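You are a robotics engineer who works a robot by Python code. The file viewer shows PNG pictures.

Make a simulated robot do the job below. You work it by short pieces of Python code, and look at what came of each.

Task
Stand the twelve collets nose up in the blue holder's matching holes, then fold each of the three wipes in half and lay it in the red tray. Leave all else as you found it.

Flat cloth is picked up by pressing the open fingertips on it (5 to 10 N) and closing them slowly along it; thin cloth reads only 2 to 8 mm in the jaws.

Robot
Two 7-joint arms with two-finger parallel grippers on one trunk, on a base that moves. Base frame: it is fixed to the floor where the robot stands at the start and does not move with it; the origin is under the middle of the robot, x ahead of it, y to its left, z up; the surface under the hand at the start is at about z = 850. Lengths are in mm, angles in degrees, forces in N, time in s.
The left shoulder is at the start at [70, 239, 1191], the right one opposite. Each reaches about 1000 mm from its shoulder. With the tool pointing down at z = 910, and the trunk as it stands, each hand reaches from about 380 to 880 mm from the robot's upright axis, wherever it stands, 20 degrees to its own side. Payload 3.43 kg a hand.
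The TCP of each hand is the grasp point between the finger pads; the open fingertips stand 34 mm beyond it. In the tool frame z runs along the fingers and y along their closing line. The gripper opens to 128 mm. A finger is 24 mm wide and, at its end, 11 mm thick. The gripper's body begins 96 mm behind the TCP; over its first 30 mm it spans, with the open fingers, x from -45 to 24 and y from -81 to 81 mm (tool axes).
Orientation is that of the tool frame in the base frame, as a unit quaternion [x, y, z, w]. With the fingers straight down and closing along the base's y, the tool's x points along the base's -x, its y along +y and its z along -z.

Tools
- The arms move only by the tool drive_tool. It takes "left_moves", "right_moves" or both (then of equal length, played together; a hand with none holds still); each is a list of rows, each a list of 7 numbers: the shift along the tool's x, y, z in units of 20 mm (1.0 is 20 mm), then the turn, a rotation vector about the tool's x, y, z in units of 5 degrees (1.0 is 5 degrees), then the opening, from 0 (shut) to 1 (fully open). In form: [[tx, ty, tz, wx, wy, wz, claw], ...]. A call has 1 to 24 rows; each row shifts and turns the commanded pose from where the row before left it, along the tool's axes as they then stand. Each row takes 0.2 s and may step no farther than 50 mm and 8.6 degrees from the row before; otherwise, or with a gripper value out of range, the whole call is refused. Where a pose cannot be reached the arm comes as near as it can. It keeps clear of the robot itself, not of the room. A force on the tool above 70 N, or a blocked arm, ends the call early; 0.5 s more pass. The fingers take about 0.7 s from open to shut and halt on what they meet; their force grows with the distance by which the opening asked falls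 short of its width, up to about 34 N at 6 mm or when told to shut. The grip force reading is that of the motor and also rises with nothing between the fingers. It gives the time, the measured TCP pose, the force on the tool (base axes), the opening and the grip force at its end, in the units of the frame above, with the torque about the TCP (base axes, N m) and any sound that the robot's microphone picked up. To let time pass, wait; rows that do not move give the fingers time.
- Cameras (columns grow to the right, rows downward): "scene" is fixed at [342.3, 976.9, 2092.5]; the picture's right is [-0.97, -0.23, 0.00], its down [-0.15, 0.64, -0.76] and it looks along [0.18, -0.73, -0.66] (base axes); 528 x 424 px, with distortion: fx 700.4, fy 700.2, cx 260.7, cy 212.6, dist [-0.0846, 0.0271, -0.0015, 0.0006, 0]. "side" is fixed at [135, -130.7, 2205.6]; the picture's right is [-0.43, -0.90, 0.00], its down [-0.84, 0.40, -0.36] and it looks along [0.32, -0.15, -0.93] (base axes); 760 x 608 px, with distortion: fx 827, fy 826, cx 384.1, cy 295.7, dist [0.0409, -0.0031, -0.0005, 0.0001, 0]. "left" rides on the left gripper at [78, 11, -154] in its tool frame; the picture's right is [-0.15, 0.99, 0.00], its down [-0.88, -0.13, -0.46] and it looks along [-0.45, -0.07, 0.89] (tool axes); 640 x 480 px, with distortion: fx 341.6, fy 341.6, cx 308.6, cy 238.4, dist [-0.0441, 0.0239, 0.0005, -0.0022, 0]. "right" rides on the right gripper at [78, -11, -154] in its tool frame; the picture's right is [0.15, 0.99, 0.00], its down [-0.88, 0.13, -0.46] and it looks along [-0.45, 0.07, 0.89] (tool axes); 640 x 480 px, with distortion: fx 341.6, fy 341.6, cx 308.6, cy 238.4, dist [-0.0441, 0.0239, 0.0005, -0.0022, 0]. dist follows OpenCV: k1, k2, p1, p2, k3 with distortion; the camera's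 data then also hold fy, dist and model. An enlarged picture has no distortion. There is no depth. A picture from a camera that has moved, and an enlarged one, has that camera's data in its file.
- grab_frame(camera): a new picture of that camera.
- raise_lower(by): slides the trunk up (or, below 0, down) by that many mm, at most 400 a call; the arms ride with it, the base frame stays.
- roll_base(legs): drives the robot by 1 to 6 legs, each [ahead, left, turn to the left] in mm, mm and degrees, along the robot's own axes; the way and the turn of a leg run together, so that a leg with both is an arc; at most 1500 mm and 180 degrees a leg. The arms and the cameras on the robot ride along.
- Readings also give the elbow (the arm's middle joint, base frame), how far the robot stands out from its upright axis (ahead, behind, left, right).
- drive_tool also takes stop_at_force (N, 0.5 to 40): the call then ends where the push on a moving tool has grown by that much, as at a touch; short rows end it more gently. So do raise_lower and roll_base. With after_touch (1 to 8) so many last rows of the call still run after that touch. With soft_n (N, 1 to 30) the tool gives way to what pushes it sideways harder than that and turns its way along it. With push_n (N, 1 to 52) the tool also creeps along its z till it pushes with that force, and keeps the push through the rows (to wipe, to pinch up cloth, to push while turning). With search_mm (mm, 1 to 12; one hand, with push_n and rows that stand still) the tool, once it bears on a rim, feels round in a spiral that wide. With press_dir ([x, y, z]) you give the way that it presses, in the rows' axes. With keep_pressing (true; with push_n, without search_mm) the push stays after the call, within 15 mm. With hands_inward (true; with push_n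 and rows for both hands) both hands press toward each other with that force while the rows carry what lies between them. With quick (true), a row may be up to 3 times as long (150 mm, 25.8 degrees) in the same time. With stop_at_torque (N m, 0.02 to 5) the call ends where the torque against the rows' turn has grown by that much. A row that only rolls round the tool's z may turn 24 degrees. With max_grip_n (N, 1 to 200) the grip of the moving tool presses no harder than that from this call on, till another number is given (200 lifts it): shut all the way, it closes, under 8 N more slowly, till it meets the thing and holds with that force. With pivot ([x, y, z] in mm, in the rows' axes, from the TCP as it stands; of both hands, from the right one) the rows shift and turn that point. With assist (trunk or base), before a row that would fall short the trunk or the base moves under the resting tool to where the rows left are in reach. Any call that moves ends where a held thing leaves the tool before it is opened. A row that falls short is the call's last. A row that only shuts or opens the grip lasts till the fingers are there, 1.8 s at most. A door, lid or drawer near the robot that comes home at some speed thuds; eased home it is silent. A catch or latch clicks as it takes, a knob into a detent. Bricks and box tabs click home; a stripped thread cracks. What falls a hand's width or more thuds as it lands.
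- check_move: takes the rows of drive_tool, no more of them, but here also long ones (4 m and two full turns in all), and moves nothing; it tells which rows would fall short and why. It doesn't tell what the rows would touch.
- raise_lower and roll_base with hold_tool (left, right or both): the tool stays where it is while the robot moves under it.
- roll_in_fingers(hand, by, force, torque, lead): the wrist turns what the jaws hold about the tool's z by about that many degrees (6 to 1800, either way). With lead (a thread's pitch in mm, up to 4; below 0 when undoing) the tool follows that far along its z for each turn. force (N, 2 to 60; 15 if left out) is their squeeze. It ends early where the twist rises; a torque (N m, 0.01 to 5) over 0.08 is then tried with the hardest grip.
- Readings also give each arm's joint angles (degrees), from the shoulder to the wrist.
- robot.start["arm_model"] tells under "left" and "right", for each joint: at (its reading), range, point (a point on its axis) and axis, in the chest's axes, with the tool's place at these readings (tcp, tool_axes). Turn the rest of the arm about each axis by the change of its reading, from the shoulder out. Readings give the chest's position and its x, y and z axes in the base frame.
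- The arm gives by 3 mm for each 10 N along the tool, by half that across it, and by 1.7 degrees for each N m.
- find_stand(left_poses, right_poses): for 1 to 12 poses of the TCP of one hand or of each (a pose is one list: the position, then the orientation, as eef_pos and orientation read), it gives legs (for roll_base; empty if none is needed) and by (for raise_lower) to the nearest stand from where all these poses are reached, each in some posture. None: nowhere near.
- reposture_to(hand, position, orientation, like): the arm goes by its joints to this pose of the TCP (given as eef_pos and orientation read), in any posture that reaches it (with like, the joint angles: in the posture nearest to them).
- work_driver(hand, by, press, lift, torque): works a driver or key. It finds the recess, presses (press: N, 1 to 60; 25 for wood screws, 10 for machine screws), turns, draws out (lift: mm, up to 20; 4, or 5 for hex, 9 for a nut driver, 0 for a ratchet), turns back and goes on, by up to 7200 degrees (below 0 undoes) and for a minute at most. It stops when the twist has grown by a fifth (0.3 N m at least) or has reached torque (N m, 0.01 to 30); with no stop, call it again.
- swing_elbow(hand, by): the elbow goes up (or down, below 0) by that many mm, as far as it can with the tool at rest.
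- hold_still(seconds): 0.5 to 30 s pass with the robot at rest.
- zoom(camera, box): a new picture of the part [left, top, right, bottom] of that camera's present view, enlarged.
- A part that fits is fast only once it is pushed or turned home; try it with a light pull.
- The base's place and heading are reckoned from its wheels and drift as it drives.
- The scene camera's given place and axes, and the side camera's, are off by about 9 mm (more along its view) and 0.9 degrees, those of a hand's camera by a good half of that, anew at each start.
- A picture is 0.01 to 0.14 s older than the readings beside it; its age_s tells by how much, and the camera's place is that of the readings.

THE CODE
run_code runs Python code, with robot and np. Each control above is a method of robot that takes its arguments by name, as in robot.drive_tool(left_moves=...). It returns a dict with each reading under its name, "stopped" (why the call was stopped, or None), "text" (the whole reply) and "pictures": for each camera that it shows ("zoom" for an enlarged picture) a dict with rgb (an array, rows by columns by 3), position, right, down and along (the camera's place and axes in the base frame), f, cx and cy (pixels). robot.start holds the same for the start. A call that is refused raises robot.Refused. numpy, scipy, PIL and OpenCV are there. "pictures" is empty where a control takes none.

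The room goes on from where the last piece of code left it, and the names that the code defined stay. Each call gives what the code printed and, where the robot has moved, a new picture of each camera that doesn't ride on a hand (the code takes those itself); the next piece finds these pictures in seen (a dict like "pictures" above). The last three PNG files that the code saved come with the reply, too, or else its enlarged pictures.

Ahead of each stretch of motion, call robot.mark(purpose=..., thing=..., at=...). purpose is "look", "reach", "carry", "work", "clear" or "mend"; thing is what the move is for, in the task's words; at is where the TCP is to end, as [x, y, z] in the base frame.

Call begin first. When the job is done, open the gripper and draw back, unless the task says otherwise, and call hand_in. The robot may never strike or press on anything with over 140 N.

Request:
begin()

```text
The code runs in /workdir/runs/start0.
clock: 0.0
left_eef_pos: [562.7, 97.8, 1060.0]
left_orientation: [0.0, 1.0, 0.0, 0.0]
left_wrist_force: [0.0, 0.0, 0.0]
left_ft_torque: [0.0, 0.0, 0.0]
left_grip_width: 128.1
left_grip_force: 0.1
left_joint angles: [99.1, 28.9, -85.4, 105.7, -80.0, 96.4, -102.3]
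left_elbow: [455.0, 418.0, 1255.0]
right_eef_pos: [411.0, -322.3, 1037.7]
right_orientation: [0.0, 1.0, 0.0, -0.002]
right_wrist_force: [0.0, 0.0, 0.0]
right_ft_torque: [0.0, 0.0, 0.0]
right_grip_width: 128.1
right_grip_force: 0.0
right_joint angles: [92.1, 66.8, -75.4, 136.0, -77.4, 100.9, -109.5]
right_elbow: [267.0, -621.0, 1206.0]
trunk travel left (down, up): [-671.0, 269.0]
robot x, y, heading: [-0.5, 3.4, 0.0]
stands out: [610.0, 300.0, 480.0, 690.0]
chest position: [4.5, -1.2, 1190.2]
chest axes: [[1.0, 0.0, -0.0038], [0.0, 1.0, 0.001], [0.0038, -0.001, 1.0]]
at 0 s; pictures: scene, side
```

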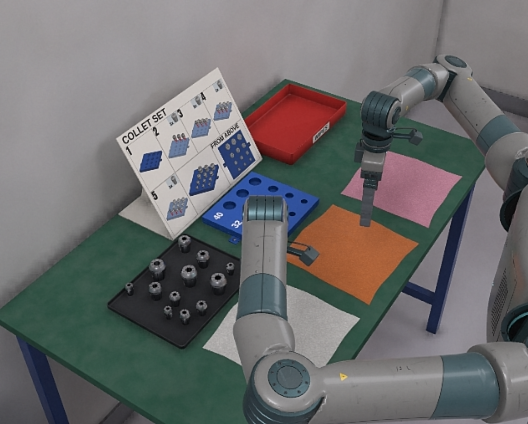

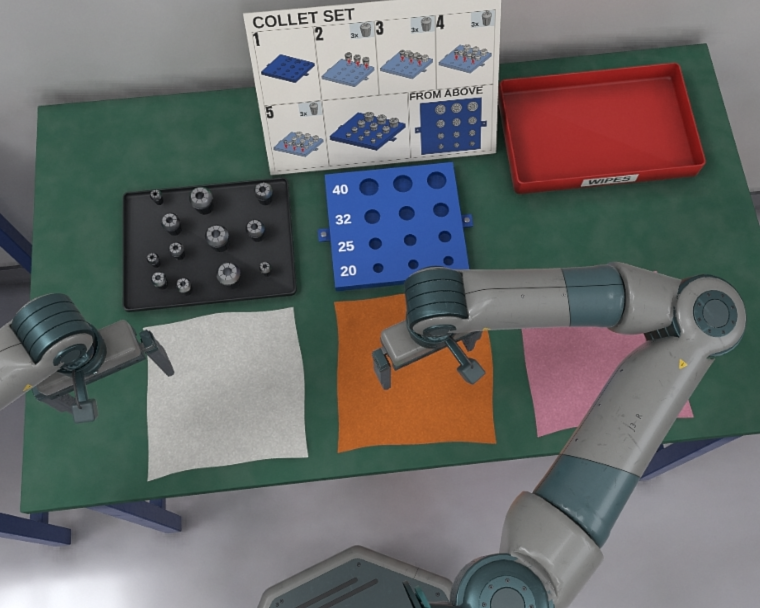

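```python
import pickle, os
from PIL import Image
print(robot.start.keys())
print(robot.start['text'] if 'text' in robot.start else '')
for k,v in robot.start['pictures'].items():
    print(k,{a:b for a,b in v.items() if a!='rgb'})
z=robot.zoom(camera='side',box=[110,160,310,320])
print({a:b for a,b in z['pictures']['zoom'].items() if a!='rgb'}, z['pictures']['zoom']['rgb'].shape)
z2=robot.zoom(camera='side',box=[300,150,500,310])
z3=robot.zoom(camera='side',box=[240,0,510,190])
```

```text
dict_keys(['stopped', 'text', 'clock', 'left_eef_pos', 'left_orientation', 'left_wrist_force', 'left_ft_torque', 'left_grip_width', 'left_grip_force', 'left_joint angles', 'left_elbow', 'right_eef_pos', 'right_orientation', 'right_wrist_force', 'right_ft_torque', 'right_grip_width', 'right_grip_force', 'right_joint angles', 'right_elbow', 'trunk travel left (down, up)', 'robot x, y, heading', 'stands out', 'chest position', 'chest axes', 'pictures', 'arm_model'])
clock: 0.0
left_eef_pos: [562.7, 97.8, 1060.0]
left_orientation: [0.0, 1.0, 0.0, 0.0]
left_wrist_force: [0.0, 0.0, 0.0]
left_ft_torque: [0.0, 0.0, 0.0]
left_grip_width: 128.1
left_grip_force: 0.1
left_joint angles: [99.1, 28.9, -85.4, 105.7, -80.0, 96.4, -102.3]
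left_elbow: [455.0, 418.0, 1255.0]
right_eef_pos: [411.0, -322.3, 1037.7]
right_orientation: [0.0, 1.0, 0.0, -0.002]
right_wrist_force: [0.0, 0.0, 0.0]
right_ft_torque: [0.0, 0.0, 0.0]
right_grip_width: 128.1
right_grip_force: 0.0
right_joint angles: [92.1, 66.8, -75.4, 136.0, -77.4, 100.9, -109.5]
right_elbow: [267.0, -621.0, 1206.0]
trunk travel left (down, up): [-671.0, 269.0]
robot x, y, heading: [-0.5, 3.4, 0.0]
stands out: [610.0, 300.0, 480.0, 690.0]
chest position: [4.5, -1.2, 1190.2]
chest axes: [[1.0, 0.0, -0.0038], [0.0, 1.0, 0.001], [0.0038, -0.001, 1.0]]
scene {'position': array([ 342.3,  976.9, 2092.5]), 'right': array([-0.9727, -0.232 ,  0.    ]), 'down': array([-0.152 ,  0.6376, -0.7553]), 'along': array([ 0.1752, -0.7347, -0.6554]), 'f': 700.4, 'cx': 260.7, 'cy': 212.6, 'fy': 700.2, 'dist': array([-0.0846,  0.0271, -0.0015,  0.0006,  0.    ]), 'model': 'radial', 'age_s': 0.051}
right {'position': array([ 333.8, -332.7, 1191.4]), 'right': array([-0.1465,  0.9892,  0.001 ]), 'down': array([0.8819, 0.1302, 0.453 ]), 'along': array([ 0.4481,  0.0673, -0.8914]), 'f': 341.6, 'cx': 308.6, 'cy': 238.4, 'fy': 341.6, 'dist': array([-0.0441,  0.0239,  0.0005, -0.0022,  0.    ]), 'model': 'radial', 'age_s': 0.033}
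left {'position': array([ 484.6,  109.9, 1213.6]), 'right': array([0.1456, 0.9894, 0.0018]), 'down': array([ 0.8806, -0.1304,  0.4555]), 'along': array([ 0.4509, -0.0648, -0.8902]), 'f': 341.6, 'cx': 308.6, 'cy': 238.4, 'fy': 341.6, 'dist': array([-0.0441,  0.0239,  0.0005, -0.0022,  0.    ]), 'model': 'radial', 'age_s': 0.04}
side {'position': array([ 135. , -130.7, 2205.6]), 'right': array([-0.4286, -0.9035,  0.    ]), 'down': array([-0.8445,  0.4005, -0.3556]), 'along': array([ 0.3213, -0.1524, -0.9347]), 'f': 827.0, 'cx': 384.1, 'cy': 295.7, 'fy': 826.0, 'dist': array([ 0.0409, -0.0031, -0.0005,  0.0001,  0.    ]), 'model': 'radial', 'age_s': 0.026}
{'position': array([ 135. , -130.7, 2205.6]), 'right': array([-0.4286, -0.9035,  0.    ]), 'down': array([-0.8445,  0.4005, -0.3556]), 'along': array([ 0.3213, -0.1524, -0.9347]), 'f': 3136.4, 'cx': 1037.7, 'cy': 514.5, 'age_s': 0.026} (607, 760, 3)
at 0 s; pictures: 002_zoom.png, 003_zoom.png, 004_zoom.png
```

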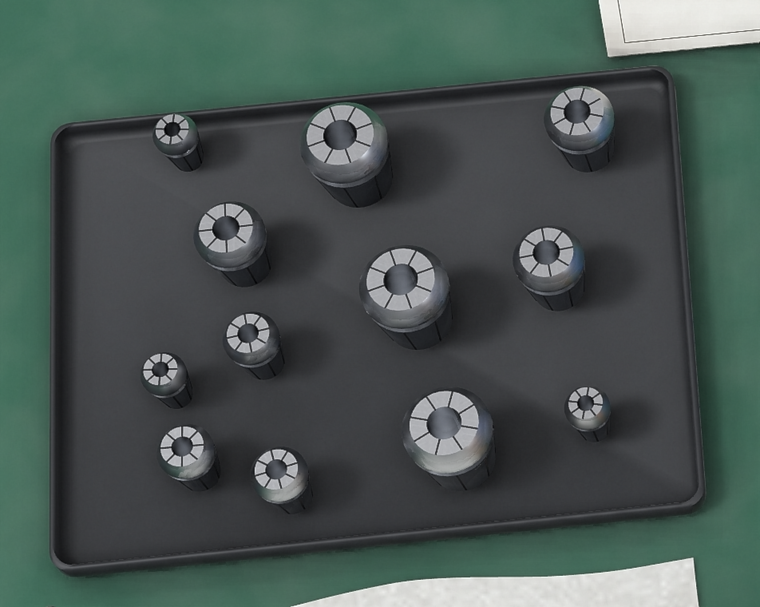

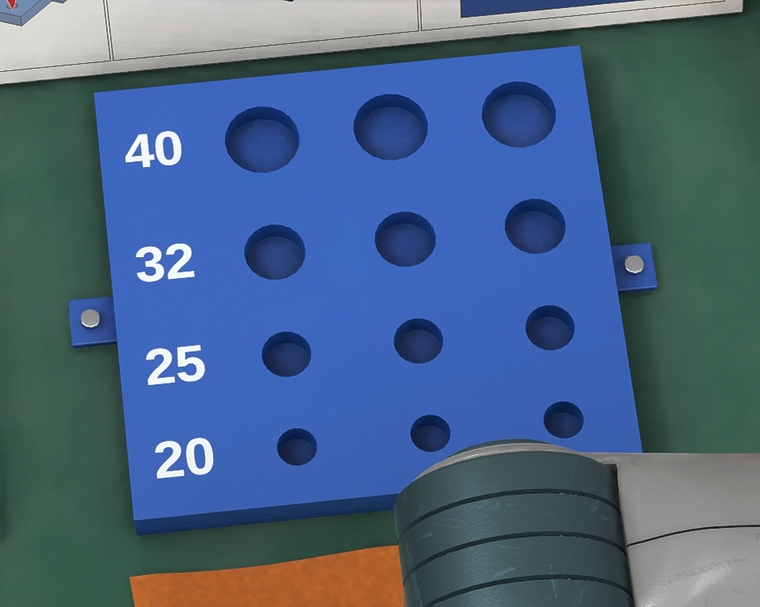

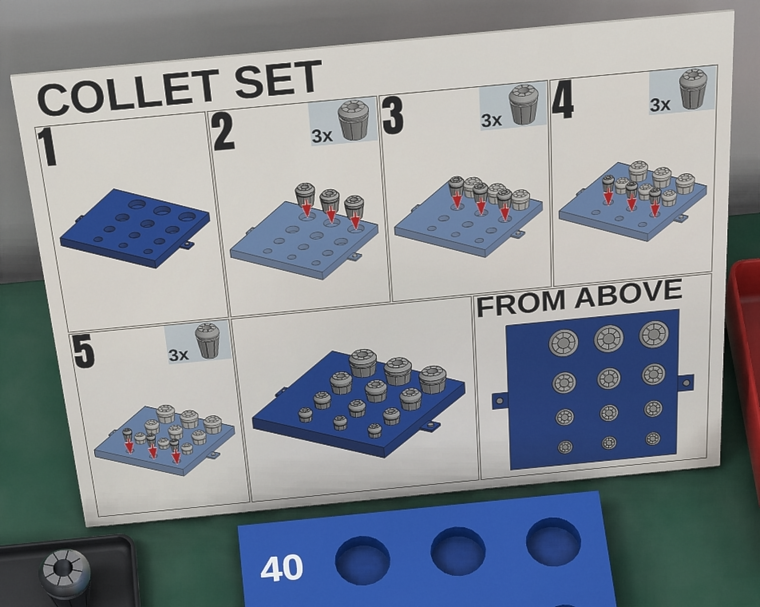

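```python
S0={'side_tray':z['pictures']['zoom'],'side_holder':z2['pictures']['zoom']}
L0=robot.grab_frame(camera='left')['pictures']['left']
R0=robot.grab_frame(camera='right')['pictures']['right']
Image.fromarray(L0['rgb']).save('l0.png');Image.fromarray(R0['rgb']).save('r0.png')
a=robot.zoom(camera='scene',box=[100,225,260,353]); S0['scene_tray']=a['pictures']['zoom']
Image.fromarray(S0['scene_tray']['rgb']).save('s0.png')
print(robot.start['arm_model'])
```

```text
{'left': {'at': [99.07, 28.94, -85.37, 105.73, -80.04, 96.4, -102.31], 'range': [[-66.0, 170.0], [-23.0, 147.0], [-147.0, 147.0], [2.0, 144.0], [-164.0, 164.0], [-115.0, 115.0], [-172.0, 172.0]], 'point': [[65.5, 164.5, 0.4], [65.5, 240.6, 0.4], [176.5, 302.8, 18.5], [450.6, 419.5, 65.8], [504.6, 322.4, 84.0], [553.0, 100.2, 110.1], [553.4, 100.2, 55.1]], 'axis': [[0.0, -1.0, 0.001], [-0.1614, 0.001, 0.9869], [-0.8637, -0.484, -0.1407], [0.1994, -0.0716, -0.9773], [-0.2114, 0.9707, -0.1143], [0.9769, 0.2136, 0.0066], [-0.0071, 0.0014, 1.0]], 'slides': [False, False, False, False, False, False, False], 'tcp': [554.7, 99.9, -125.9], 'tool_axes': [[-1.0, -0.0004, -0.0071], [-0.0003, 1.0, -0.0014], [0.0071, -0.0014, -1.0]]}, 'right': {'at': [92.06, 66.81, -75.37, 136.05, -77.42, 100.87, -109.45], 'range': [[-66.0, 170.0], [-23.0, 147.0], [-147.0, 147.0], [2.0, 144.0], [-164.0, 164.0], [-115.0, 115.0], [-172.0, 172.0]], 'point': [[65.5, -162.1, 0.8], [65.5, -238.3, 0.8], [116.1, -356.4, 3.0], [262.8, -619.6, 17.3], [327.5, -531.7, 44.6], [402.3, -319.6, 87.5], [402.5, -319.8, 32.5]], 'axis': [[0.0, -1.0, 0.001], [0.0396, -0.001, -0.9992], [0.3935, -0.9192, 0.0165], [-0.2704, -0.0985, 0.9577], [0.3266, 0.9264, 0.1875], [-0.9428, 0.3333, -0.0044], [0.0038, -0.0025, -1.0]], 'slides': [False, False, False, False, False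, False, False], 'tcp': [403.2, -320.2, -148.5], 'tool_axes': [[-1.0, 0.0002, -0.0038], [0.0003, 1.0, -0.0025], [0.0038, -0.0025, -1.0]]}}
at 0 s; pictures: l0.png, r0.png, s0.png
```

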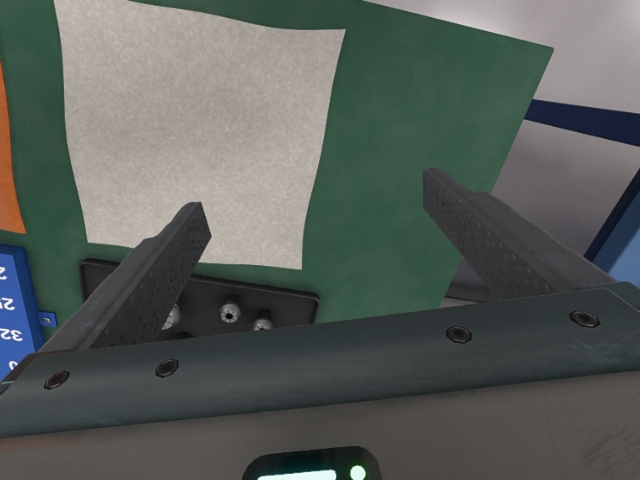

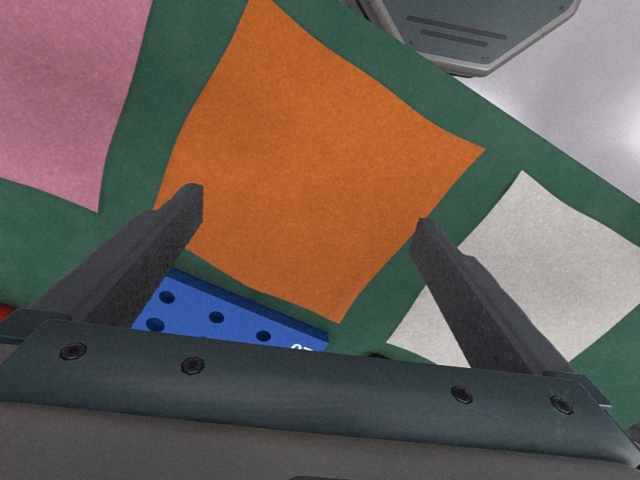

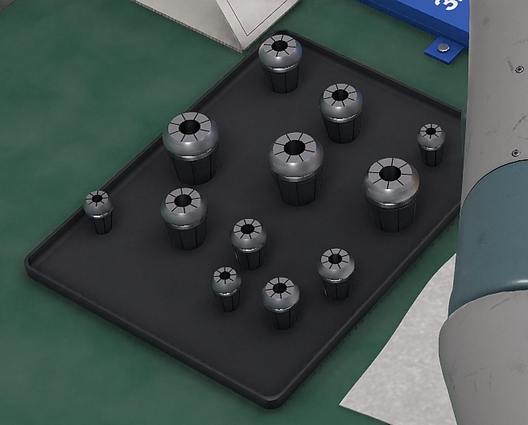

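```python
import cv2
from scipy.spatial.transform import Rotation as Rot
np.set_printoptions(precision=1,suppress=True,linewidth=160)
def camR(c): return np.array([c['right'],c['down'],c['along']]).T
def Kof(c): return np.array([[c['f'],0,c['cx']],[0,c.get('fy',c['f']),c['cy']],[0,0,1.]])
def ray(c,uv):
    d=c.get('dist',None)
    if d is None: d=np.zeros(5)
    p=cv2.undistortPoints(np.array([[uv]],float),Kof(c),np.array(d,float))[0,0]
    v=camR(c)@np.array([p[0],p[1],1.]); return np.array(c['position'],float),v/np.linalg.norm(v)
def onz(c,uv,z):
    o,v=ray(c,uv); return o+v*(z-o[2])/v[2]
def proj(c,P):
    P=np.atleast_2d(np.array(P,float)); q=(P-c['position'])@camR(c)
    d=c.get('dist',None)
    if d is None: d=np.zeros(5)
    return cv2.projectPoints(q,np.zeros(3),np.zeros(3),Kof(c),np.array(d,float))[0][:,0]
def tri(obs):
    A=np.zeros((3,3));b=np.zeros(3)
    rs=[ray(c,uv) for c,uv in obs]
    for o,v in rs:
        M=np.eye(3)-np.outer(v,v);A+=M;b+=M@o
    P=np.linalg.solve(A,b)
    return P,[np.linalg.norm(np.cross(P-o,v)) for o,v in rs]
st=S0['side_tray'];sc=S0['scene_tray']
cols={'20a':((172,129),(97,199)),'40a':((340,134),(189,126)),'32a':((577,110),(280,46)),'32b':((225,228),(183,200)),
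'40b':((401,279),(295,147)),'32c':((546,252),(341,95)),'25a':((248,332),(248,229)),'20b':((161,369),(225,275)),
'25b':((183,446),(280,288)),'25c':((276,469),(336,259)),'40c':((444,423),(390,174)),'20c':((586,403),(431,131))}
for k,(a,b) in cols.items():
    P,e=tri([(st,a),(sc,b)]);print(k,P,np.array(e))
sh=S0['side_holder']
for uv in [(262,139),(391,127),(519,114),(275,252),(405,239),(535,226),(286,354),(418,341),(550,328),(297,447),(430,433),(563,420),(95,93),(580,46),(134,520)]:
    print(uv,onz(sh,uv,870))
sd=robot.start['pictures']['side']
for uv in [(38,106),(708,43),(20,512),(146,327),(293,308),(308,457),(148,481),(335,302),(338,452),(496,443),(538,437),(693,417),(500,79),(681,64),(706,165),(515,187)]:
    print(uv,onz(sd,uv,850))
```

```text
20a [923.  -58.4 885.2] [14.9 14.9]
40a [ 876.7 -128.6  902. ] [15.1 15.1]
32a [ 842.3 -232.7  896.7] [16.7 16.7]
32b [858.4 -63.4 894.7] [14.9 14.9]
40b [ 795.3 -127.1  900.9] [15.7 15.7]
32c [ 781.  -191.9  896.2] [16.6 16.6]
25a [807.7 -54.1 887.1] [15.6 15.6]
20b [809.9 -11.7 883.8] [14.8 14.8]
25b [768.5  -7.9 885.5] [15.1 15.1]
25c [738.9 -41.8 886.4] [15.7 15.7]
40c [ 721.3 -118.5  899. ] [16. 16.]
20c [ 708.3 -180.1  885.9] [16.5 16.5]
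(262, 139) [ 797.6 -414.3  870. ]
(391, 127) [ 777. -473.  870.]
(519, 114) [ 756.9 -531.8  870. ]
(275, 252) [ 740.4 -394.4  870. ]
(405, 239) [ 720.3 -452.9  870. ]
(535, 226) [ 700.  -511.7  870. ]
(286, 354) [ 690.4 -376.7  870. ]
(418, 341) [ 669.9 -435.2  870. ]
(550, 328) [ 649.5 -494.   870. ]
(297, 447) [ 645.6 -361.2  870. ]
(430, 433) [ 625.6 -419.8  870. ]
(563, 420) [ 605.1 -478.3  870. ]
(95, 93) [ 854.8 -352.1  870. ]
(580, 46) [ 777.6 -575.3  870. ]
(134, 520) [ 644.8 -278.5  870. ]
(38, 106) [1232.3   77.6  850. ]
(708, 43) [  808.3 -1153.4   850. ]
(20, 512) [516.6 325.2 850. ]
(146, 327) [724.6  43.8 850. ]
(293, 308) [ 648.3 -198.4  850. ]
(308, 457) [ 399.7 -119.   850. ]
(148, 481) [475.2 128.2 850. ]
(335, 302) [ 627.1 -269.1  850. ]
(338, 452) [ 386.1 -166.4  850. ]
(496, 443) [ 288.6 -406.6  850. ]
(538, 437) [ 267.9 -473.6  850. ]
(693, 417) [ 188.5 -720.5  850. ]
(500, 79) [ 911.4 -747.8  850. ]
(681, 64) [  789.5 -1080.    850. ]
(706, 165) [  579.6 -1001.3   850. ]
(515, 187) [ 691.4 -661.5  850. ]
at 0 s; pictures: none, as the robot has not moved
```

```python
a=robot.zoom(camera='side',box=[200,400,560,608]);
b=robot.zoom(camera='scene',box=[330,100,440,240]);
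c=robot.zoom(camera='scene',box=[368,120,528,424]);
for zz in (200,300,400):
    print([onz(sd,uv,zz) for uv in [(355,547),(262,592),(450,585)]])
```

```text
[array([ 289.4, -129.3,  200. ]), array([291.7, 102. , 200. ]), array([ 121.6, -290.6,  200. ])]
[array([ 281.7, -129.4,  300. ]), array([283.9,  90.4, 300. ]), array([ 122.2, -282.6,  300. ])]
[array([ 274. , -129.4,  400. ]), array([276.1,  78.8, 400. ]), array([ 122.9, -274.7,  400. ])]
at 0 s; pictures: 008_zoom.png, 009_zoom.png, 010_zoom.png
```

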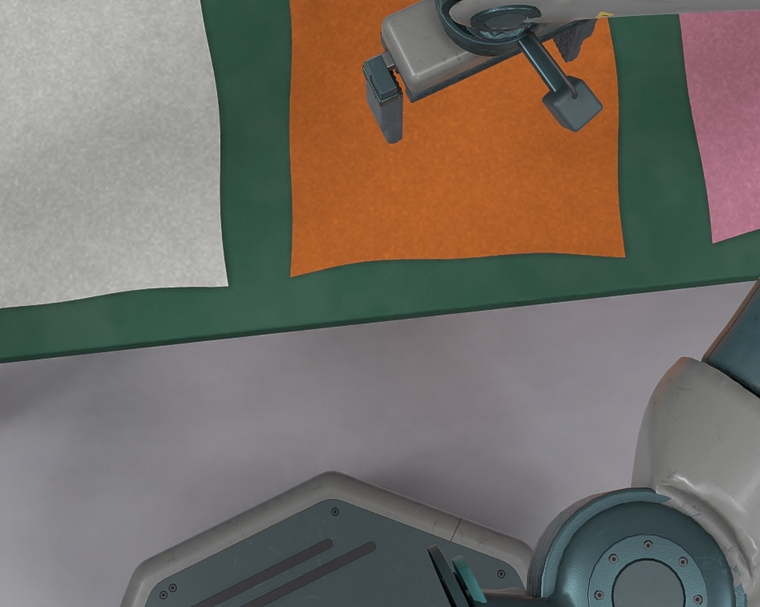

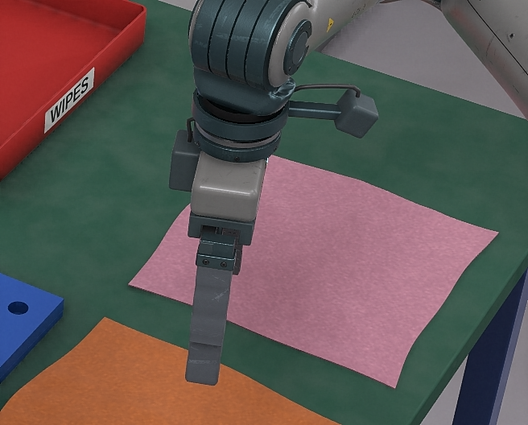

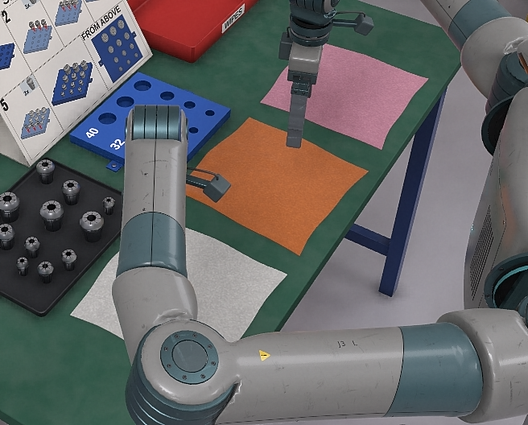

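```python
from scipy.optimize import least_squares
ZA,ZB,ZC=[q['pictures']['zoom'] for q in (a,b,c)]
def corr(c,p):
    # p: shift (cam axes, mm) and rotvec (cam axes, deg)
    d=dict(c);R=camR(c);d['position']=np.array(c['position'])+R@p[:3]
    R2=R@Rot.from_rotvec(np.radians(p[3:6])).as_matrix()
    d['right'],d['down'],d['along']=R2.T;return d
obs=[]
for k,(p,q) in cols.items(): obs+=[('side',st,k,p,1.5),('scene',sc,k,q,1.5)]
for k,p in dict(wFR=(293,308),wNL=(148,481),oFL=(335,302),pNR=(693,417),tNL=(20,512)).items(): obs.append(('side',sd,k,p,1))
for k,p in dict(wNR=(228,287),oNL=(291,277),oNR=(625,257),pNL=(712,243)).items(): obs.append(('side',ZA,k,p,1.5))
for k,p in dict(wFL=(70,316),wNR=(287,274),oNR=(368,171),oNL=(300,254)).items(): obs.append(('scene',ZC,k,p,1.5))
for k,p in dict(pFL=(128,285),pNL=(396,388),pNR=(499,233),oFR=(105,318),h20c=(18,308)).items(): obs.append(('scene',ZB,k,p,1.5))
for k,p in dict(wFR=(88,242),wFL=(302,269),wNL=(345,30),tNL=(553,48),oFL=(25,234)).items(): obs.append(('left',L0,k,p,1))
obs+=[('left',L0,'25c',(229,314),1),('left',L0,'25b',(262,324),1)]
for k,p in dict(oNL=(485,149),oFL=(339,323),wNR=(521,171),wFR=(387,343),pFL=(98,212),h20a=(263,335),h20b=(216,317),h20c=(167,297),h25c=(155,324)).items(): obs.append(('right',R0,k,p,1))
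for k,p in dict(h20a=(297,447),h20b=(430,433),h20c=(563,420),h25c=(550,328)).items(): obs.append(('side',sh,k,p,1.5))
names=sorted({o[2] for o in obs}); names=[n for n in names if sum(o[2]==n for o in obs)>1]
obs=[o for o in obs if o[2] in names]
cams=['side','scene','left','right']; sig={'side':(6,.6),'scene':(6,.6),'left':(3,.35),'right':(3,.35)}
X0=np.concatenate([np.zeros(24)]+[tri([(o[1],o[3]) for o in obs if o[2]==n])[0] for n in names]+[[850]])
def res(x):
    r=[];P={n:x[24+3*i:27+3*i] for i,n in enumerate(names)}
    for cam,c,n,uv,s in obs:
        i=cams.index(cam);r+=list((proj(corr(c,x[6*i:6*i+6]),P[n])[0]-uv)/s)
    for i,cam in enumerate(cams): r+=list(x[6*i:6*i+3]/sig[cam][0])+list(x[6*i+3:6*i+6]/sig[cam][1])
    for n in names:
        if n[0] in 'wop': r.append((P[n][2]-x[-1]-1.5)/1)
        if n[0]=='t': r.append((P[n][2]-x[-1])/1)
    r.append((x[-1]-850)/5)
    return np.array(r)
sol=least_squares(res,X0);x=sol.x
print(sol.cost,len(obs));CC={cam:x[6*i:6*i+6] for i,cam in enumerate(cams)}
with np.printoptions(precision=2):print(CC,x[-1])
PT={n:x[24+3*i:27+3*i] for i,n in enumerate(names)}
for n in names:print(n,PT[n])
sdc=corr(sd,CC['side'])
for uv in [(38,106),(708,43),(20,512),(760,425)]: print(onz(sdc,uv,x[-1]))
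print(onz(corr(ZA,CC['side']),(0,358),x[-1]),onz(corr(ZA,CC['side']),(760,277),x[-1]))
zc=corr(ZC,CC['scene'])
for uv in [(466,272),(480,200),(496,160)]:
    o,v=ray(zc,uv); print([o+v*(yy-o[1])/v[1] for yy in (100,0,-100)])
```

```text
18.065264293454764 61
{'side': array([-3.83,  1.4 , -1.2 , -0.66, -0.32,  0.15]), 'scene': array([-5.16,  2.39,  1.84, -0.01, -0.72, -0.51]), 'left': array([-0.82,  1.62,  0.53, -0.45,  0.24,  0.27]), 'right': array([ 0.08, -2.3 , -1.71,  0.25,  0.2 , -0.43])} 849.572007688827
20a [931.  -42.2 878.8]
20b [816.2   4.5 880.3]
20c [ 716.1 -165.2  880.9]
25a [814.7 -38.3 882.8]
25b [774.8   8.1 880.8]
25c [745.3 -26.1 883.9]
32a [ 852.3 -218.4  888. ]
32b [865.8 -47.5 889.1]
32c [ 789.8 -177.2  889.5]
40a [ 885.3 -113.2  894.7]
40b [ 803.2 -111.8  895.2]
40c [ 728.6 -103.3  894.8]
h20a [ 634.  -342.8  867.1]
h20b [ 613.4 -401.   868.3]
h20c [ 593.4 -459.4  867.1]
h25c [ 637.  -475.   867.7]
oFL [ 614.8 -249.9  851.3]
oNL [ 373.7 -147.5  851.3]
oNR [ 276.5 -387.   851. ]
pFL [ 504.6 -537.   850.7]
pNL [ 256.6 -452.9  851.1]
pNR [ 176.9 -699.1  851.1]
tNL [507.1 344.8 849.6]
wFL [714.8  69.6 850.9]
wFR [ 637.1 -179.9  851.5]
wNL [464.9 148.3 851. ]
wNR [ 388.5 -100.8  850.8]
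[1217.6   94.6  849.6]
[  790.  -1124.4   849.6]
[507.  344.4 849.6]
[ 120.2 -790.3  849.6]
[413.1  77.7 849.6] [ 218.3 -473.9  849.6]
[array([ 157.8,  100. , 1148.8]), array([ 136.2,    0. , 1041.7]), array([ 114.6, -100. ,  934.5])]
[array([ 168.,  100., 1276.]), array([ 147.6,    0. , 1183.4]), array([ 127.2, -100. , 1090.7])]
[array([ 164.5,  100. , 1341.6]), array([ 143.7,    0. , 1256.4]), array([ 122.9, -100. , 1171.2])]
at 0 s; pictures: none, as the robot has not moved
```

```python
AM=robot.start['arm_model']
def fk(hand,q):
    m=AM[hand];R=np.eye(3);t=np.zeros(3);pts=[]
    for i in range(7):
        ax=np.array(m['axis'][i]);ax/=np.linalg.norm(ax);p=np.array(m['point'][i])
        pts.append(R@p+t)
        Ri=Rot.from_rotvec(ax*np.radians(q[i]-m['at'][i])).as_matrix()
        t=t+R@(p-Ri@p);R=R@Ri
    return R@np.array(m['tcp'])+t,R@np.array(m['tool_axes']).T,pts
def ik(hand,P,R,q0=None,w=0.02):
    m=AM[hand];q0=np.array(m['at'] if q0 is None else q0,float);rg=np.array(m['range'])
    def f(q):
        p,r,_=fk(hand,q)
        return np.concatenate([p-P,300*Rot.from_matrix(r@R.T).as_rotvec(),w*(q-q0)])
    s=least_squares(f,np.clip(q0,rg[:,0]+3,rg[:,1]-3),bounds=(rg[:,0]+2,rg[:,1]-2))
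    return s.x,np.linalg.norm(s.fun[:6])
def Rdown(yaw): return Rot.from_euler('z',yaw,degrees=True).as_matrix()@np.diag([-1.,1,-1])
TH=-18.9
Rt=Rot.from_euler('z',TH,degrees=True).as_matrix()
def uv_(P): return Rt.T@np.array(P,float)
def xy_(u,v,z): return Rt@np.array([u,v,z],float)
shc=corr(sh,CC['side'])
hp=[(262,139),(391,127),(519,114),(275,252),(405,239),(535,226),(286,354),(418,341),(550,328),(297,447),(430,433),(563,420)]
hn=[f'h{s}{k}' for s in (40,32,25,20) for k in 'abc']
H0={n:onz(shc,p,867.7) for n,p in zip(hn,hp)}
for n in hn:print(n,uv_(H0[n]))
for n in sorted(cols):print(n,uv_(PT[n]))
for n in names:
    if n[0] in 'wop':print(n,uv_(PT[n]))
for uv in [(500,79),(681,64),(706,165),(515,187)]:print('tray',uv_(onz(sdc,uv,890)))
for ub in (130,160):
  for vb in (120,165,220):
    out=[]
    for P in [PT['20a'],PT['40a'],PT['25b'],H0['h40c'],H0['h20c']]:
        for dz in (20,120):
            p=uv_(P)-[ub,vb,1190-dz]-[4.5,0,0]
            q,e=ik('right',p,Rdown(0));out.append((round(e,1),round(q[3])))
    print(ub,vb,out)
```

```text
h40a [ 870.3 -119.9  867.7]
h40b [ 869.5 -181.9  867.7]
h40c [ 869.3 -243.7  867.7]
h32a [ 810.3 -119.7  867.7]
h32b [ 809.9 -181.3  867.7]
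h32c [ 809.5 -243.1  867.7]
h25a [ 757.6 -119.1  867.7]
h25b [ 757.  -180.9  867.7]
h25c [ 756.5 -242.9  867.7]
h20a [ 710.6 -119.   867.7]
h20b [ 710.4 -180.6  867.7]
h20c [ 709.8 -242.4  867.7]
20a [894.4 261.7 878.8]
20b [770.7 268.6 880.3]
20c [731.   75.6 880.9]
25a [783.2 227.7 882.8]
25b [730.4 258.7 880.8]
25c [713.6 216.7 883.9]
32a [877.1  69.5 888. ]
32b [834.5 235.5 889.1]
32c [804.6  88.2 889.5]
40a [874.2 179.6 894.7]
40b [796.1 154.4 895.2]
40c [722.8 138.3 894.8]
oFL [662.6 -37.2 851.3]
oNL [401.3 -18.5 851.3]
oNR [ 387.  -276.5  851. ]
pFL [ 651.3 -344.6  850.7]
pNL [ 389.4 -345.4  851.1]
pNR [ 393.8 -604.1  851.1]
wFL [653.8 297.4 850.9]
wFR [661.   36.2 851.5]
wNL [391.8 290.9 851. ]
wNR [400.2  30.5 850.8]
tray [1053.5 -386.5  890. ]
tray [1044.2 -725.7  890. ]
tray [ 830.3 -720.5  890. ]
tray [ 827.6 -377.   890. ]
130 120 [(np.float64(21.5), 17), (np.float64(20.8), 17), (np.float64(0.0), 42), (np.float64(0.0), 41), (np.float64(0.0), 74), (np.float64(0.0), 74), (np.float64(0.0), 64), (np.float64(0.0), 65), (np.float64(0.0), 104), (np.float64(0.0), 104)]
130 165 [(np.float64(4.1), 11), (np.float64(3.5), 11), (np.float64(0.0), 50), (np.float64(0.0), 50), (np.float64(0.0), 81), (np.float64(0.0), 81), (np.float64(0.0), 61), (np.float64(0.0), 62), (np.float64(0.0), 101), (np.float64(0.0), 102)]
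130 220 [(np.float64(0.1), 34), (np.float64(0.1), 35), (np.float64(0.0), 57), (np.float64(0.0), 57), (np.float64(0.0), 88), (np.float64(0.0), 88), (np.float64(0.0), 55), (np.float64(0.0), 56), (np.float64(0.0), 97), (np.float64(0.0), 97)]
160 120 [(np.float64(1.9), 20), (np.float64(1.3), 20), (np.float64(0.0), 55), (np.float64(0.0), 54), (np.float64(0.0), 81), (np.float64(0.0), 81), (np.float64(0.0), 73), (np.float64(0.0), 74), (np.float64(0.0), 110), (np.float64(0.0), 110)]
160 165 [(np.float64(0.0), 37), (np.float64(0.0), 38), (np.float64(0.0), 61), (np.float64(0.0), 61), (np.float64(0.0), 87), (np.float64(0.0), 87), (np.float64(0.0), 70), (np.float64(0.0), 71), (np.float64(0.0), 107), (np.float64(0.0), 108)]
160 220 [(np.float64(0.0), 49), (np.float64(0.0), 50), (np.float64(0.0), 67), (np.float64(0.0), 67), (np.float64(0.0), 94), (np.float64(0.0), 94), (np.float64(0.0), 65), (np.float64(0.0), 66), (np.float64(0.0), 103), (np.float64(0.0), 103)]
at 0 s; pictures: none, as the robot has not moved
```

```python
a=robot.zoom(camera='scene',box=[145,240,233,310]);
b=robot.zoom(camera='scene',box=[200,165,320,260]);
c=robot.zoom(camera='side',box=[480,40,730,220]);
ZT=c['pictures']['zoom']
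```

```text
at 0 s; pictures: 011_zoom.png, 012_zoom.png, 013_zoom.png
```

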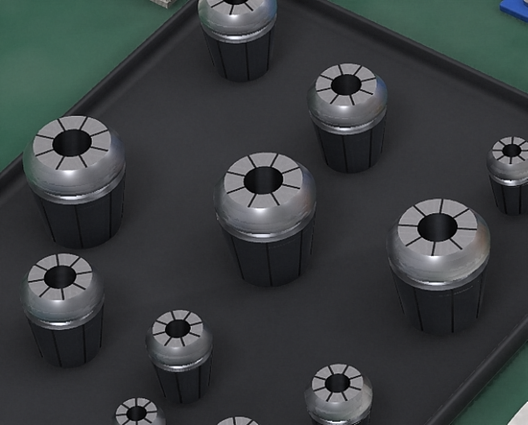

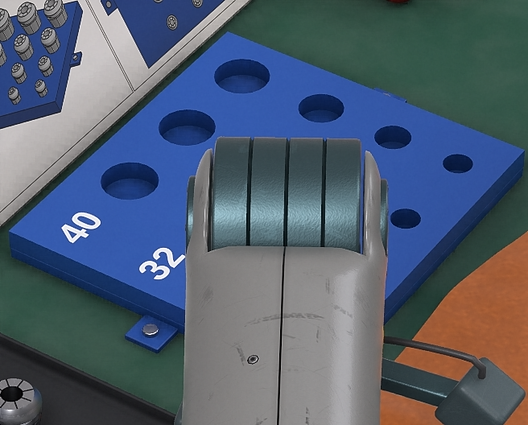

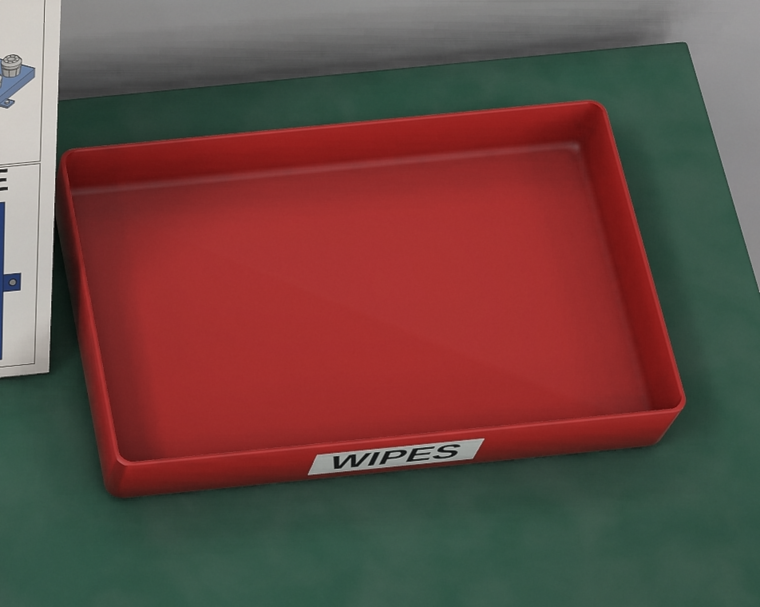

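```python
for uv in [(180,515),(180,532),(70,528),(70,545),(645,470),(30,258)]: print(uv,uv_(onz(sdc,uv,0)))
scn=corr(robot.start['pictures']['scene'],CC['scene'])
for p,q in [((243,13),(116,139)),((272,174),(172,239)),((497,154),(262,159))]:
    P,e=tri([(sdc,p),(scn,q)]);print(uv_(P),e)
a=robot.zoom(camera='side',box=[0,400,260,608]);
b=robot.zoom(camera='side',box=[0,130,260,338]);
```

```text
(180, 515) [436.1 437.4   0. ]
(180, 532) [393.8 438.4   0. ]
(70, 528) [437.4 716.8   0. ]
(70, 545) [395.4 715.8   0. ]
(645, 470) [ 412.5 -777.9    0. ]
(30, 258) [1207.8  844.4    0. ]
[1079.    55.7 1107.5] [np.float64(0.1930553037269091), np.float64(0.1930553037271949)]
[930.4  54.9 846.8] [np.float64(1.9481580773526925), np.float64(1.9481580773523313)]
[ 924.7 -365.2  845.4] [np.float64(2.5121700586401383), np.float64(2.512170058640007)]
at 0 s; pictures: 014_zoom.png, 015_zoom.png
```

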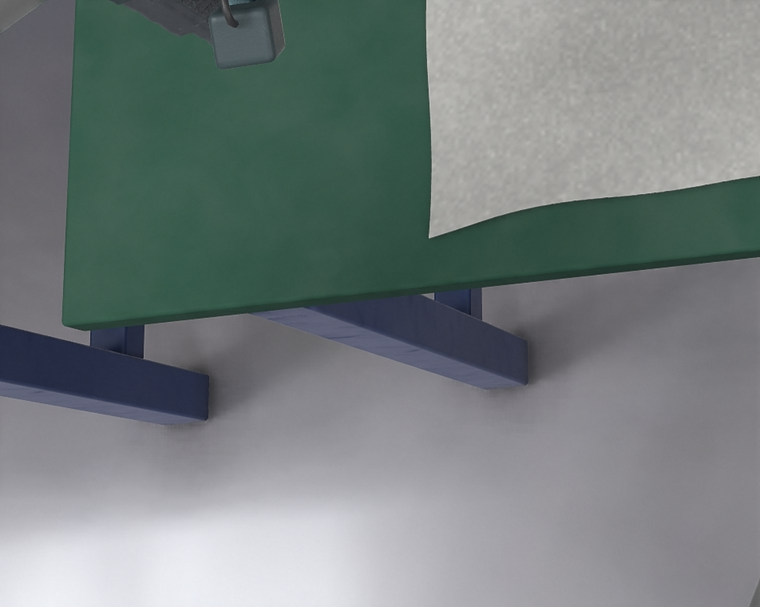

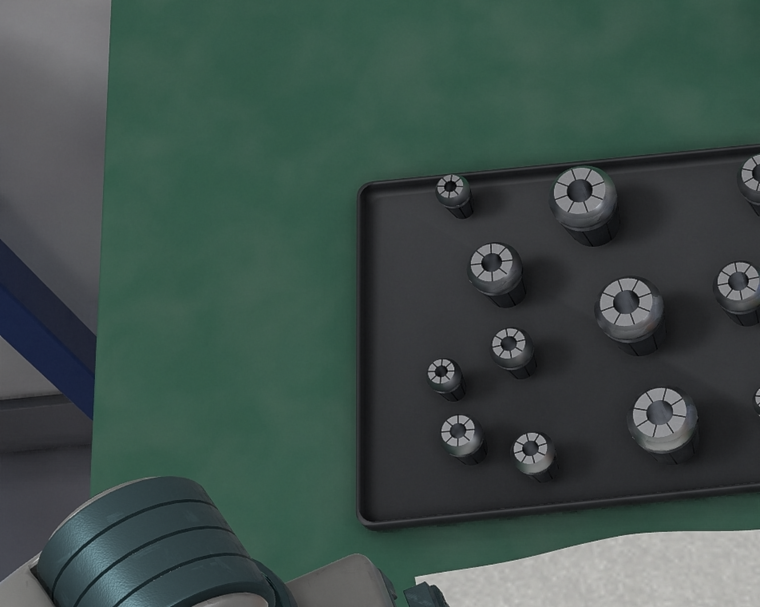

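```python
a=robot.zoom(camera='left',box=[420,20,640,320]);ZL=a['pictures']['zoom']
lc=corr(L0,CC['left'])
for uv in [(639,200),(610,275),(639,170),(590,275),(639,135)]:
    print(uv,[uv_(onz(lc,uv,zz)) for zz in (0,400,850)])
for uv in [(0,515),(0,220),(0,245)]:
    print(uv,[uv_(onz(sdc,uv,zz)) for zz in (0,400,850)])
```

```text
(639, 200) [array([ 650.1, 1626.7,    0. ]), array([ 575.8, 1176.5,  400. ]), array([492.2, 670. , 850. ])]
(610, 275) [array([ 989.1, 1722. ,    0. ]), array([ 803.1, 1240.3,  400. ]), array([593.9, 698.5, 850. ])]
(639, 170) [array([ 542.5, 1550.7,    0. ]), array([ 503.7, 1125.6,  400. ]), array([460. , 647.2, 850. ])]
(590, 275) [array([1004.8, 1633.1,    0. ]), array([ 813.7, 1180.8,  400. ]), array([598.6, 671.9, 850. ])]
(639, 135) [array([ 428.2, 1469.8,    0. ]), array([ 427. , 1071.3,  400. ]), array([425.7, 623. , 850. ])]
(0, 515) [array([491.7, 894.6,   0. ]), array([433.1, 718.7, 400. ]), array([367.3, 520.7, 850. ])]
(0, 220) [array([1339.3,  934.2,    0. ]), array([1127.1,  751. ,  400. ]), array([888.3, 545. , 850. ])]
(0, 245) [array([1258.7,  930.8,    0. ]), array([1061.1,  748.3,  400. ]), array([838.8, 542.9, 850. ])]
at 0 s; pictures: 016_zoom.png
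```

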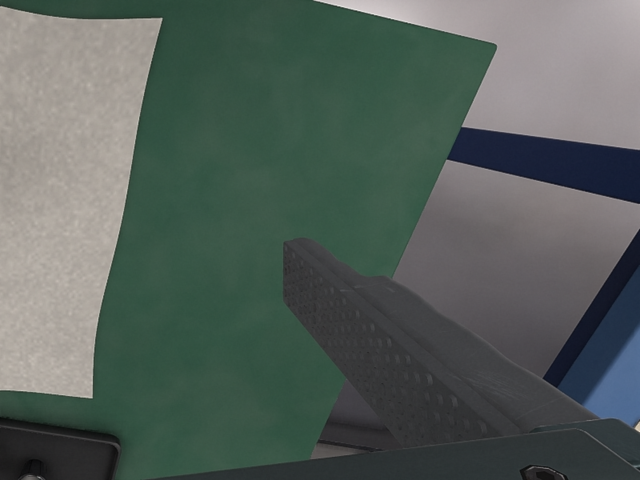

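```python
ST={'r':robot.start}
def keep(r,show=True):
    ST['r']=r
    if show:
        print('t',r['clock'],'stopped:',r['stopped'])
        for h in ('left','right'):
            if h+'_eef_pos' in r:
                R=Rt.T@Rot.from_quat(r[h+'_orientation']).as_matrix()@np.diag([-1.,1,-1])
                print(' ',h,'uvz',uv_(r[h+'_eef_pos']),'ypr',Rot.from_matrix(R).as_euler('ZYX',degrees=True),'F',np.array(r[h+'_wrist_force']),'w',r[h+'_grip_width'],r[h+'_grip_force'],'q',np.round(r[h+'_joint angles']),'el',uv_(r[h+'_elbow']).round())
    return r
def pose(h): 
    r=ST['r'];return np.array(r[h+'_eef_pos'],float),Rot.from_quat(r[h+'_orientation']).as_matrix()
d=xy_(155,180,0)[:2]-np.array([-0.5,3.4]);th=np.radians(TH)
V=np.array([[np.sin(th)/th,-(1-np.cos(th))/th],[(1-np.cos(th))/th,np.sin(th)/th]])
al=np.linalg.solve(V,d);print(al)
robot.mark(purpose='reach',thing='collets',at=xy_(155+411,180-325,1038).tolist())
r=keep(robot.roll_base(legs=[[float(al[0]),float(al[1]),TH]]))
print(r['text'])
R1=robot.grab_frame(camera='right')['pictures']['right'];L1=robot.grab_frame(camera='left')['pictures']['left']
Image.fromarray(R1['rgb']).save('r.png');Image.fromarray(L1['rgb']).save('l.png')
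```

```text
[184.3 149.5]
t 2.2 stopped: None
  left uvz [ 717.5  266.8 1059.1] ypr [-0.6  0.2  0.1] F [-0.5  0.1  0. ] w 128.1 0.0 q [  99.   29.  -85.  106.  -80.   96. -102.] el [ 613.  587. 1254.]
  right uvz [ 561.2 -152.1 1037.3] ypr [-0.6  0.3 -0.1] F [-0.6  0.1 -0.2] w 128.1 0.0 q [  92.   67.  -75.  136.  -77.  101. -110.] el [ 414. -449. 1206.]
clock: 2.2
left_eef_pos: [765.2, 20.0, 1059.1]
left_orientation: [0.169, 0.986, 0.001, -0.002]
left_wrist_force: [-0.5, 0.1, 0.0]
left_ft_torque: [-0.01, -0.08, 0.01]
left_grip_width: 128.1
left_grip_force: 0.0
left_joint angles: [99.0, 28.9, -85.4, 105.6, -80.0, 96.5, -102.4]
left_elbow: [770.0, 357.0, 1254.0]
right_eef_pos: [481.7, -325.7, 1037.3]
right_orientation: [0.169, 0.986, 0.0, -0.003]
right_wrist_force: [-0.6, 0.1, -0.2]
right_ft_torque: [-0.01, -0.1, -0.01]
right_grip_width: 128.1
right_grip_force: 0.0
right_joint angles: [92.0, 66.8, -75.4, 136.0, -77.4, 100.9, -109.6]
right_elbow: [246.0, -559.0, 1206.0]
trunk travel left (down, up): [-671.0, 269.0]
robot x, y, heading: [204.3, 117.3, -19.6]
stands out: [610.0, 300.0, 480.0, 690.0]
chest position: [205.7, 112.9, 1190.1]
chest axes: [[0.9427, -0.3337, -0.0045], [0.3338, 0.9427, 0.0005], [0.0041, -0.002, 1.0]]
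at 2 s; pictures: scene, side, r.png, l.png
```

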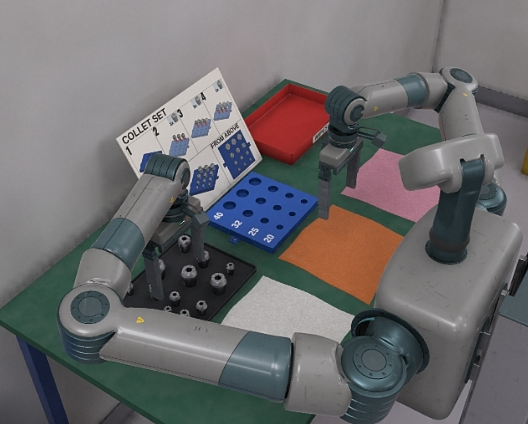

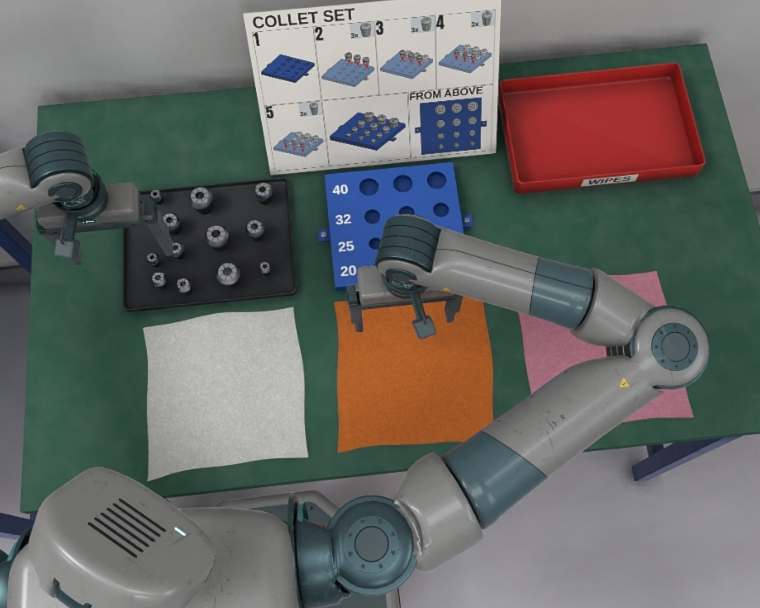

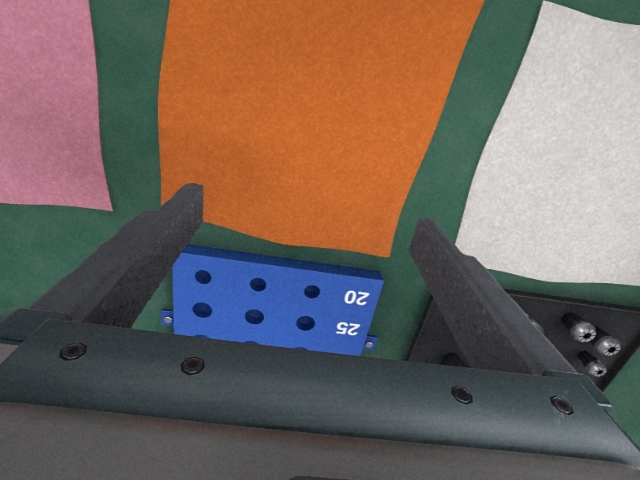

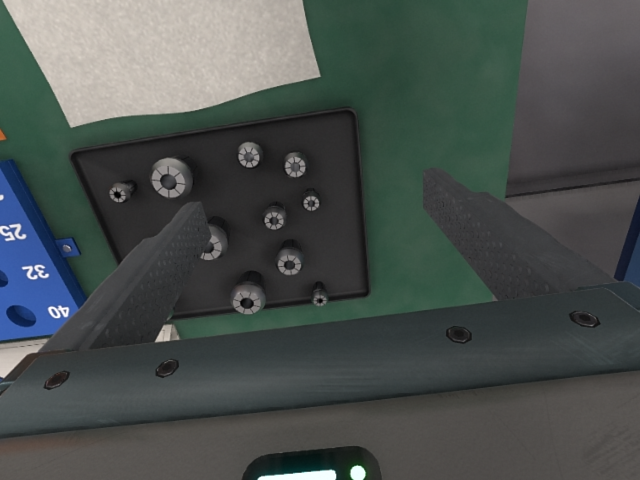

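```python
def zoom(cam,box): return robot.zoom(camera=cam,box=[float(b) for b in box])['pictures']['zoom']
from PIL import ImageDraw
def draw(c,pts,name,segs=[],r=2):
    im=Image.fromarray(c['rgb']);d=ImageDraw.Draw(im)
    for p in pts: d.ellipse([p[0]-r,p[1]-r,p[0]+r,p[1]+r],outline=(255,255,0))
    for s in segs: d.line([tuple(p) for p in s],fill=(0,255,0))
    im.save(name)
P,R=pose('right')
F1=zoom('right',[130,160,250,250]);F2=zoom('right',[370,195,490,285])
for c,s,n in ((F1,-1,'f1.png'),(F2,1,'f2.png')):
    pts=[P+R@np.array([xx,s*yy,zz]) for xx in(-12,12) for yy in (64,75) for zz in (34,0)]
    c2=dict(c);c2['rgb']=np.clip(c['rgb']*1.8,0,255).astype(np.uint8)
    draw(c2,proj(c,pts),n);print(proj(c,pts))
F3=zoom('scene',[300,130,390,225]);Image.fromarray(F3['rgb']).save('f3.png')
```

```text
[[363.4 304.4]
 [262.2 445.2]
 [264.9 291.4]
 [146.  430.6]
 [363.3 101. ]
 [255.3 213.4]
 [259.2  86.5]
 [131.2 196.7]]
[[184.6 262.3]
 [269.3 419. ]
 [273.8 274. ]
 [372.9 432. ]
 [242.7  77.1]
 [343.  211. ]
 [336.4  90.1]
 [452.8 225.7]]
at 2 s; pictures: f1.png, f2.png, f3.png
```

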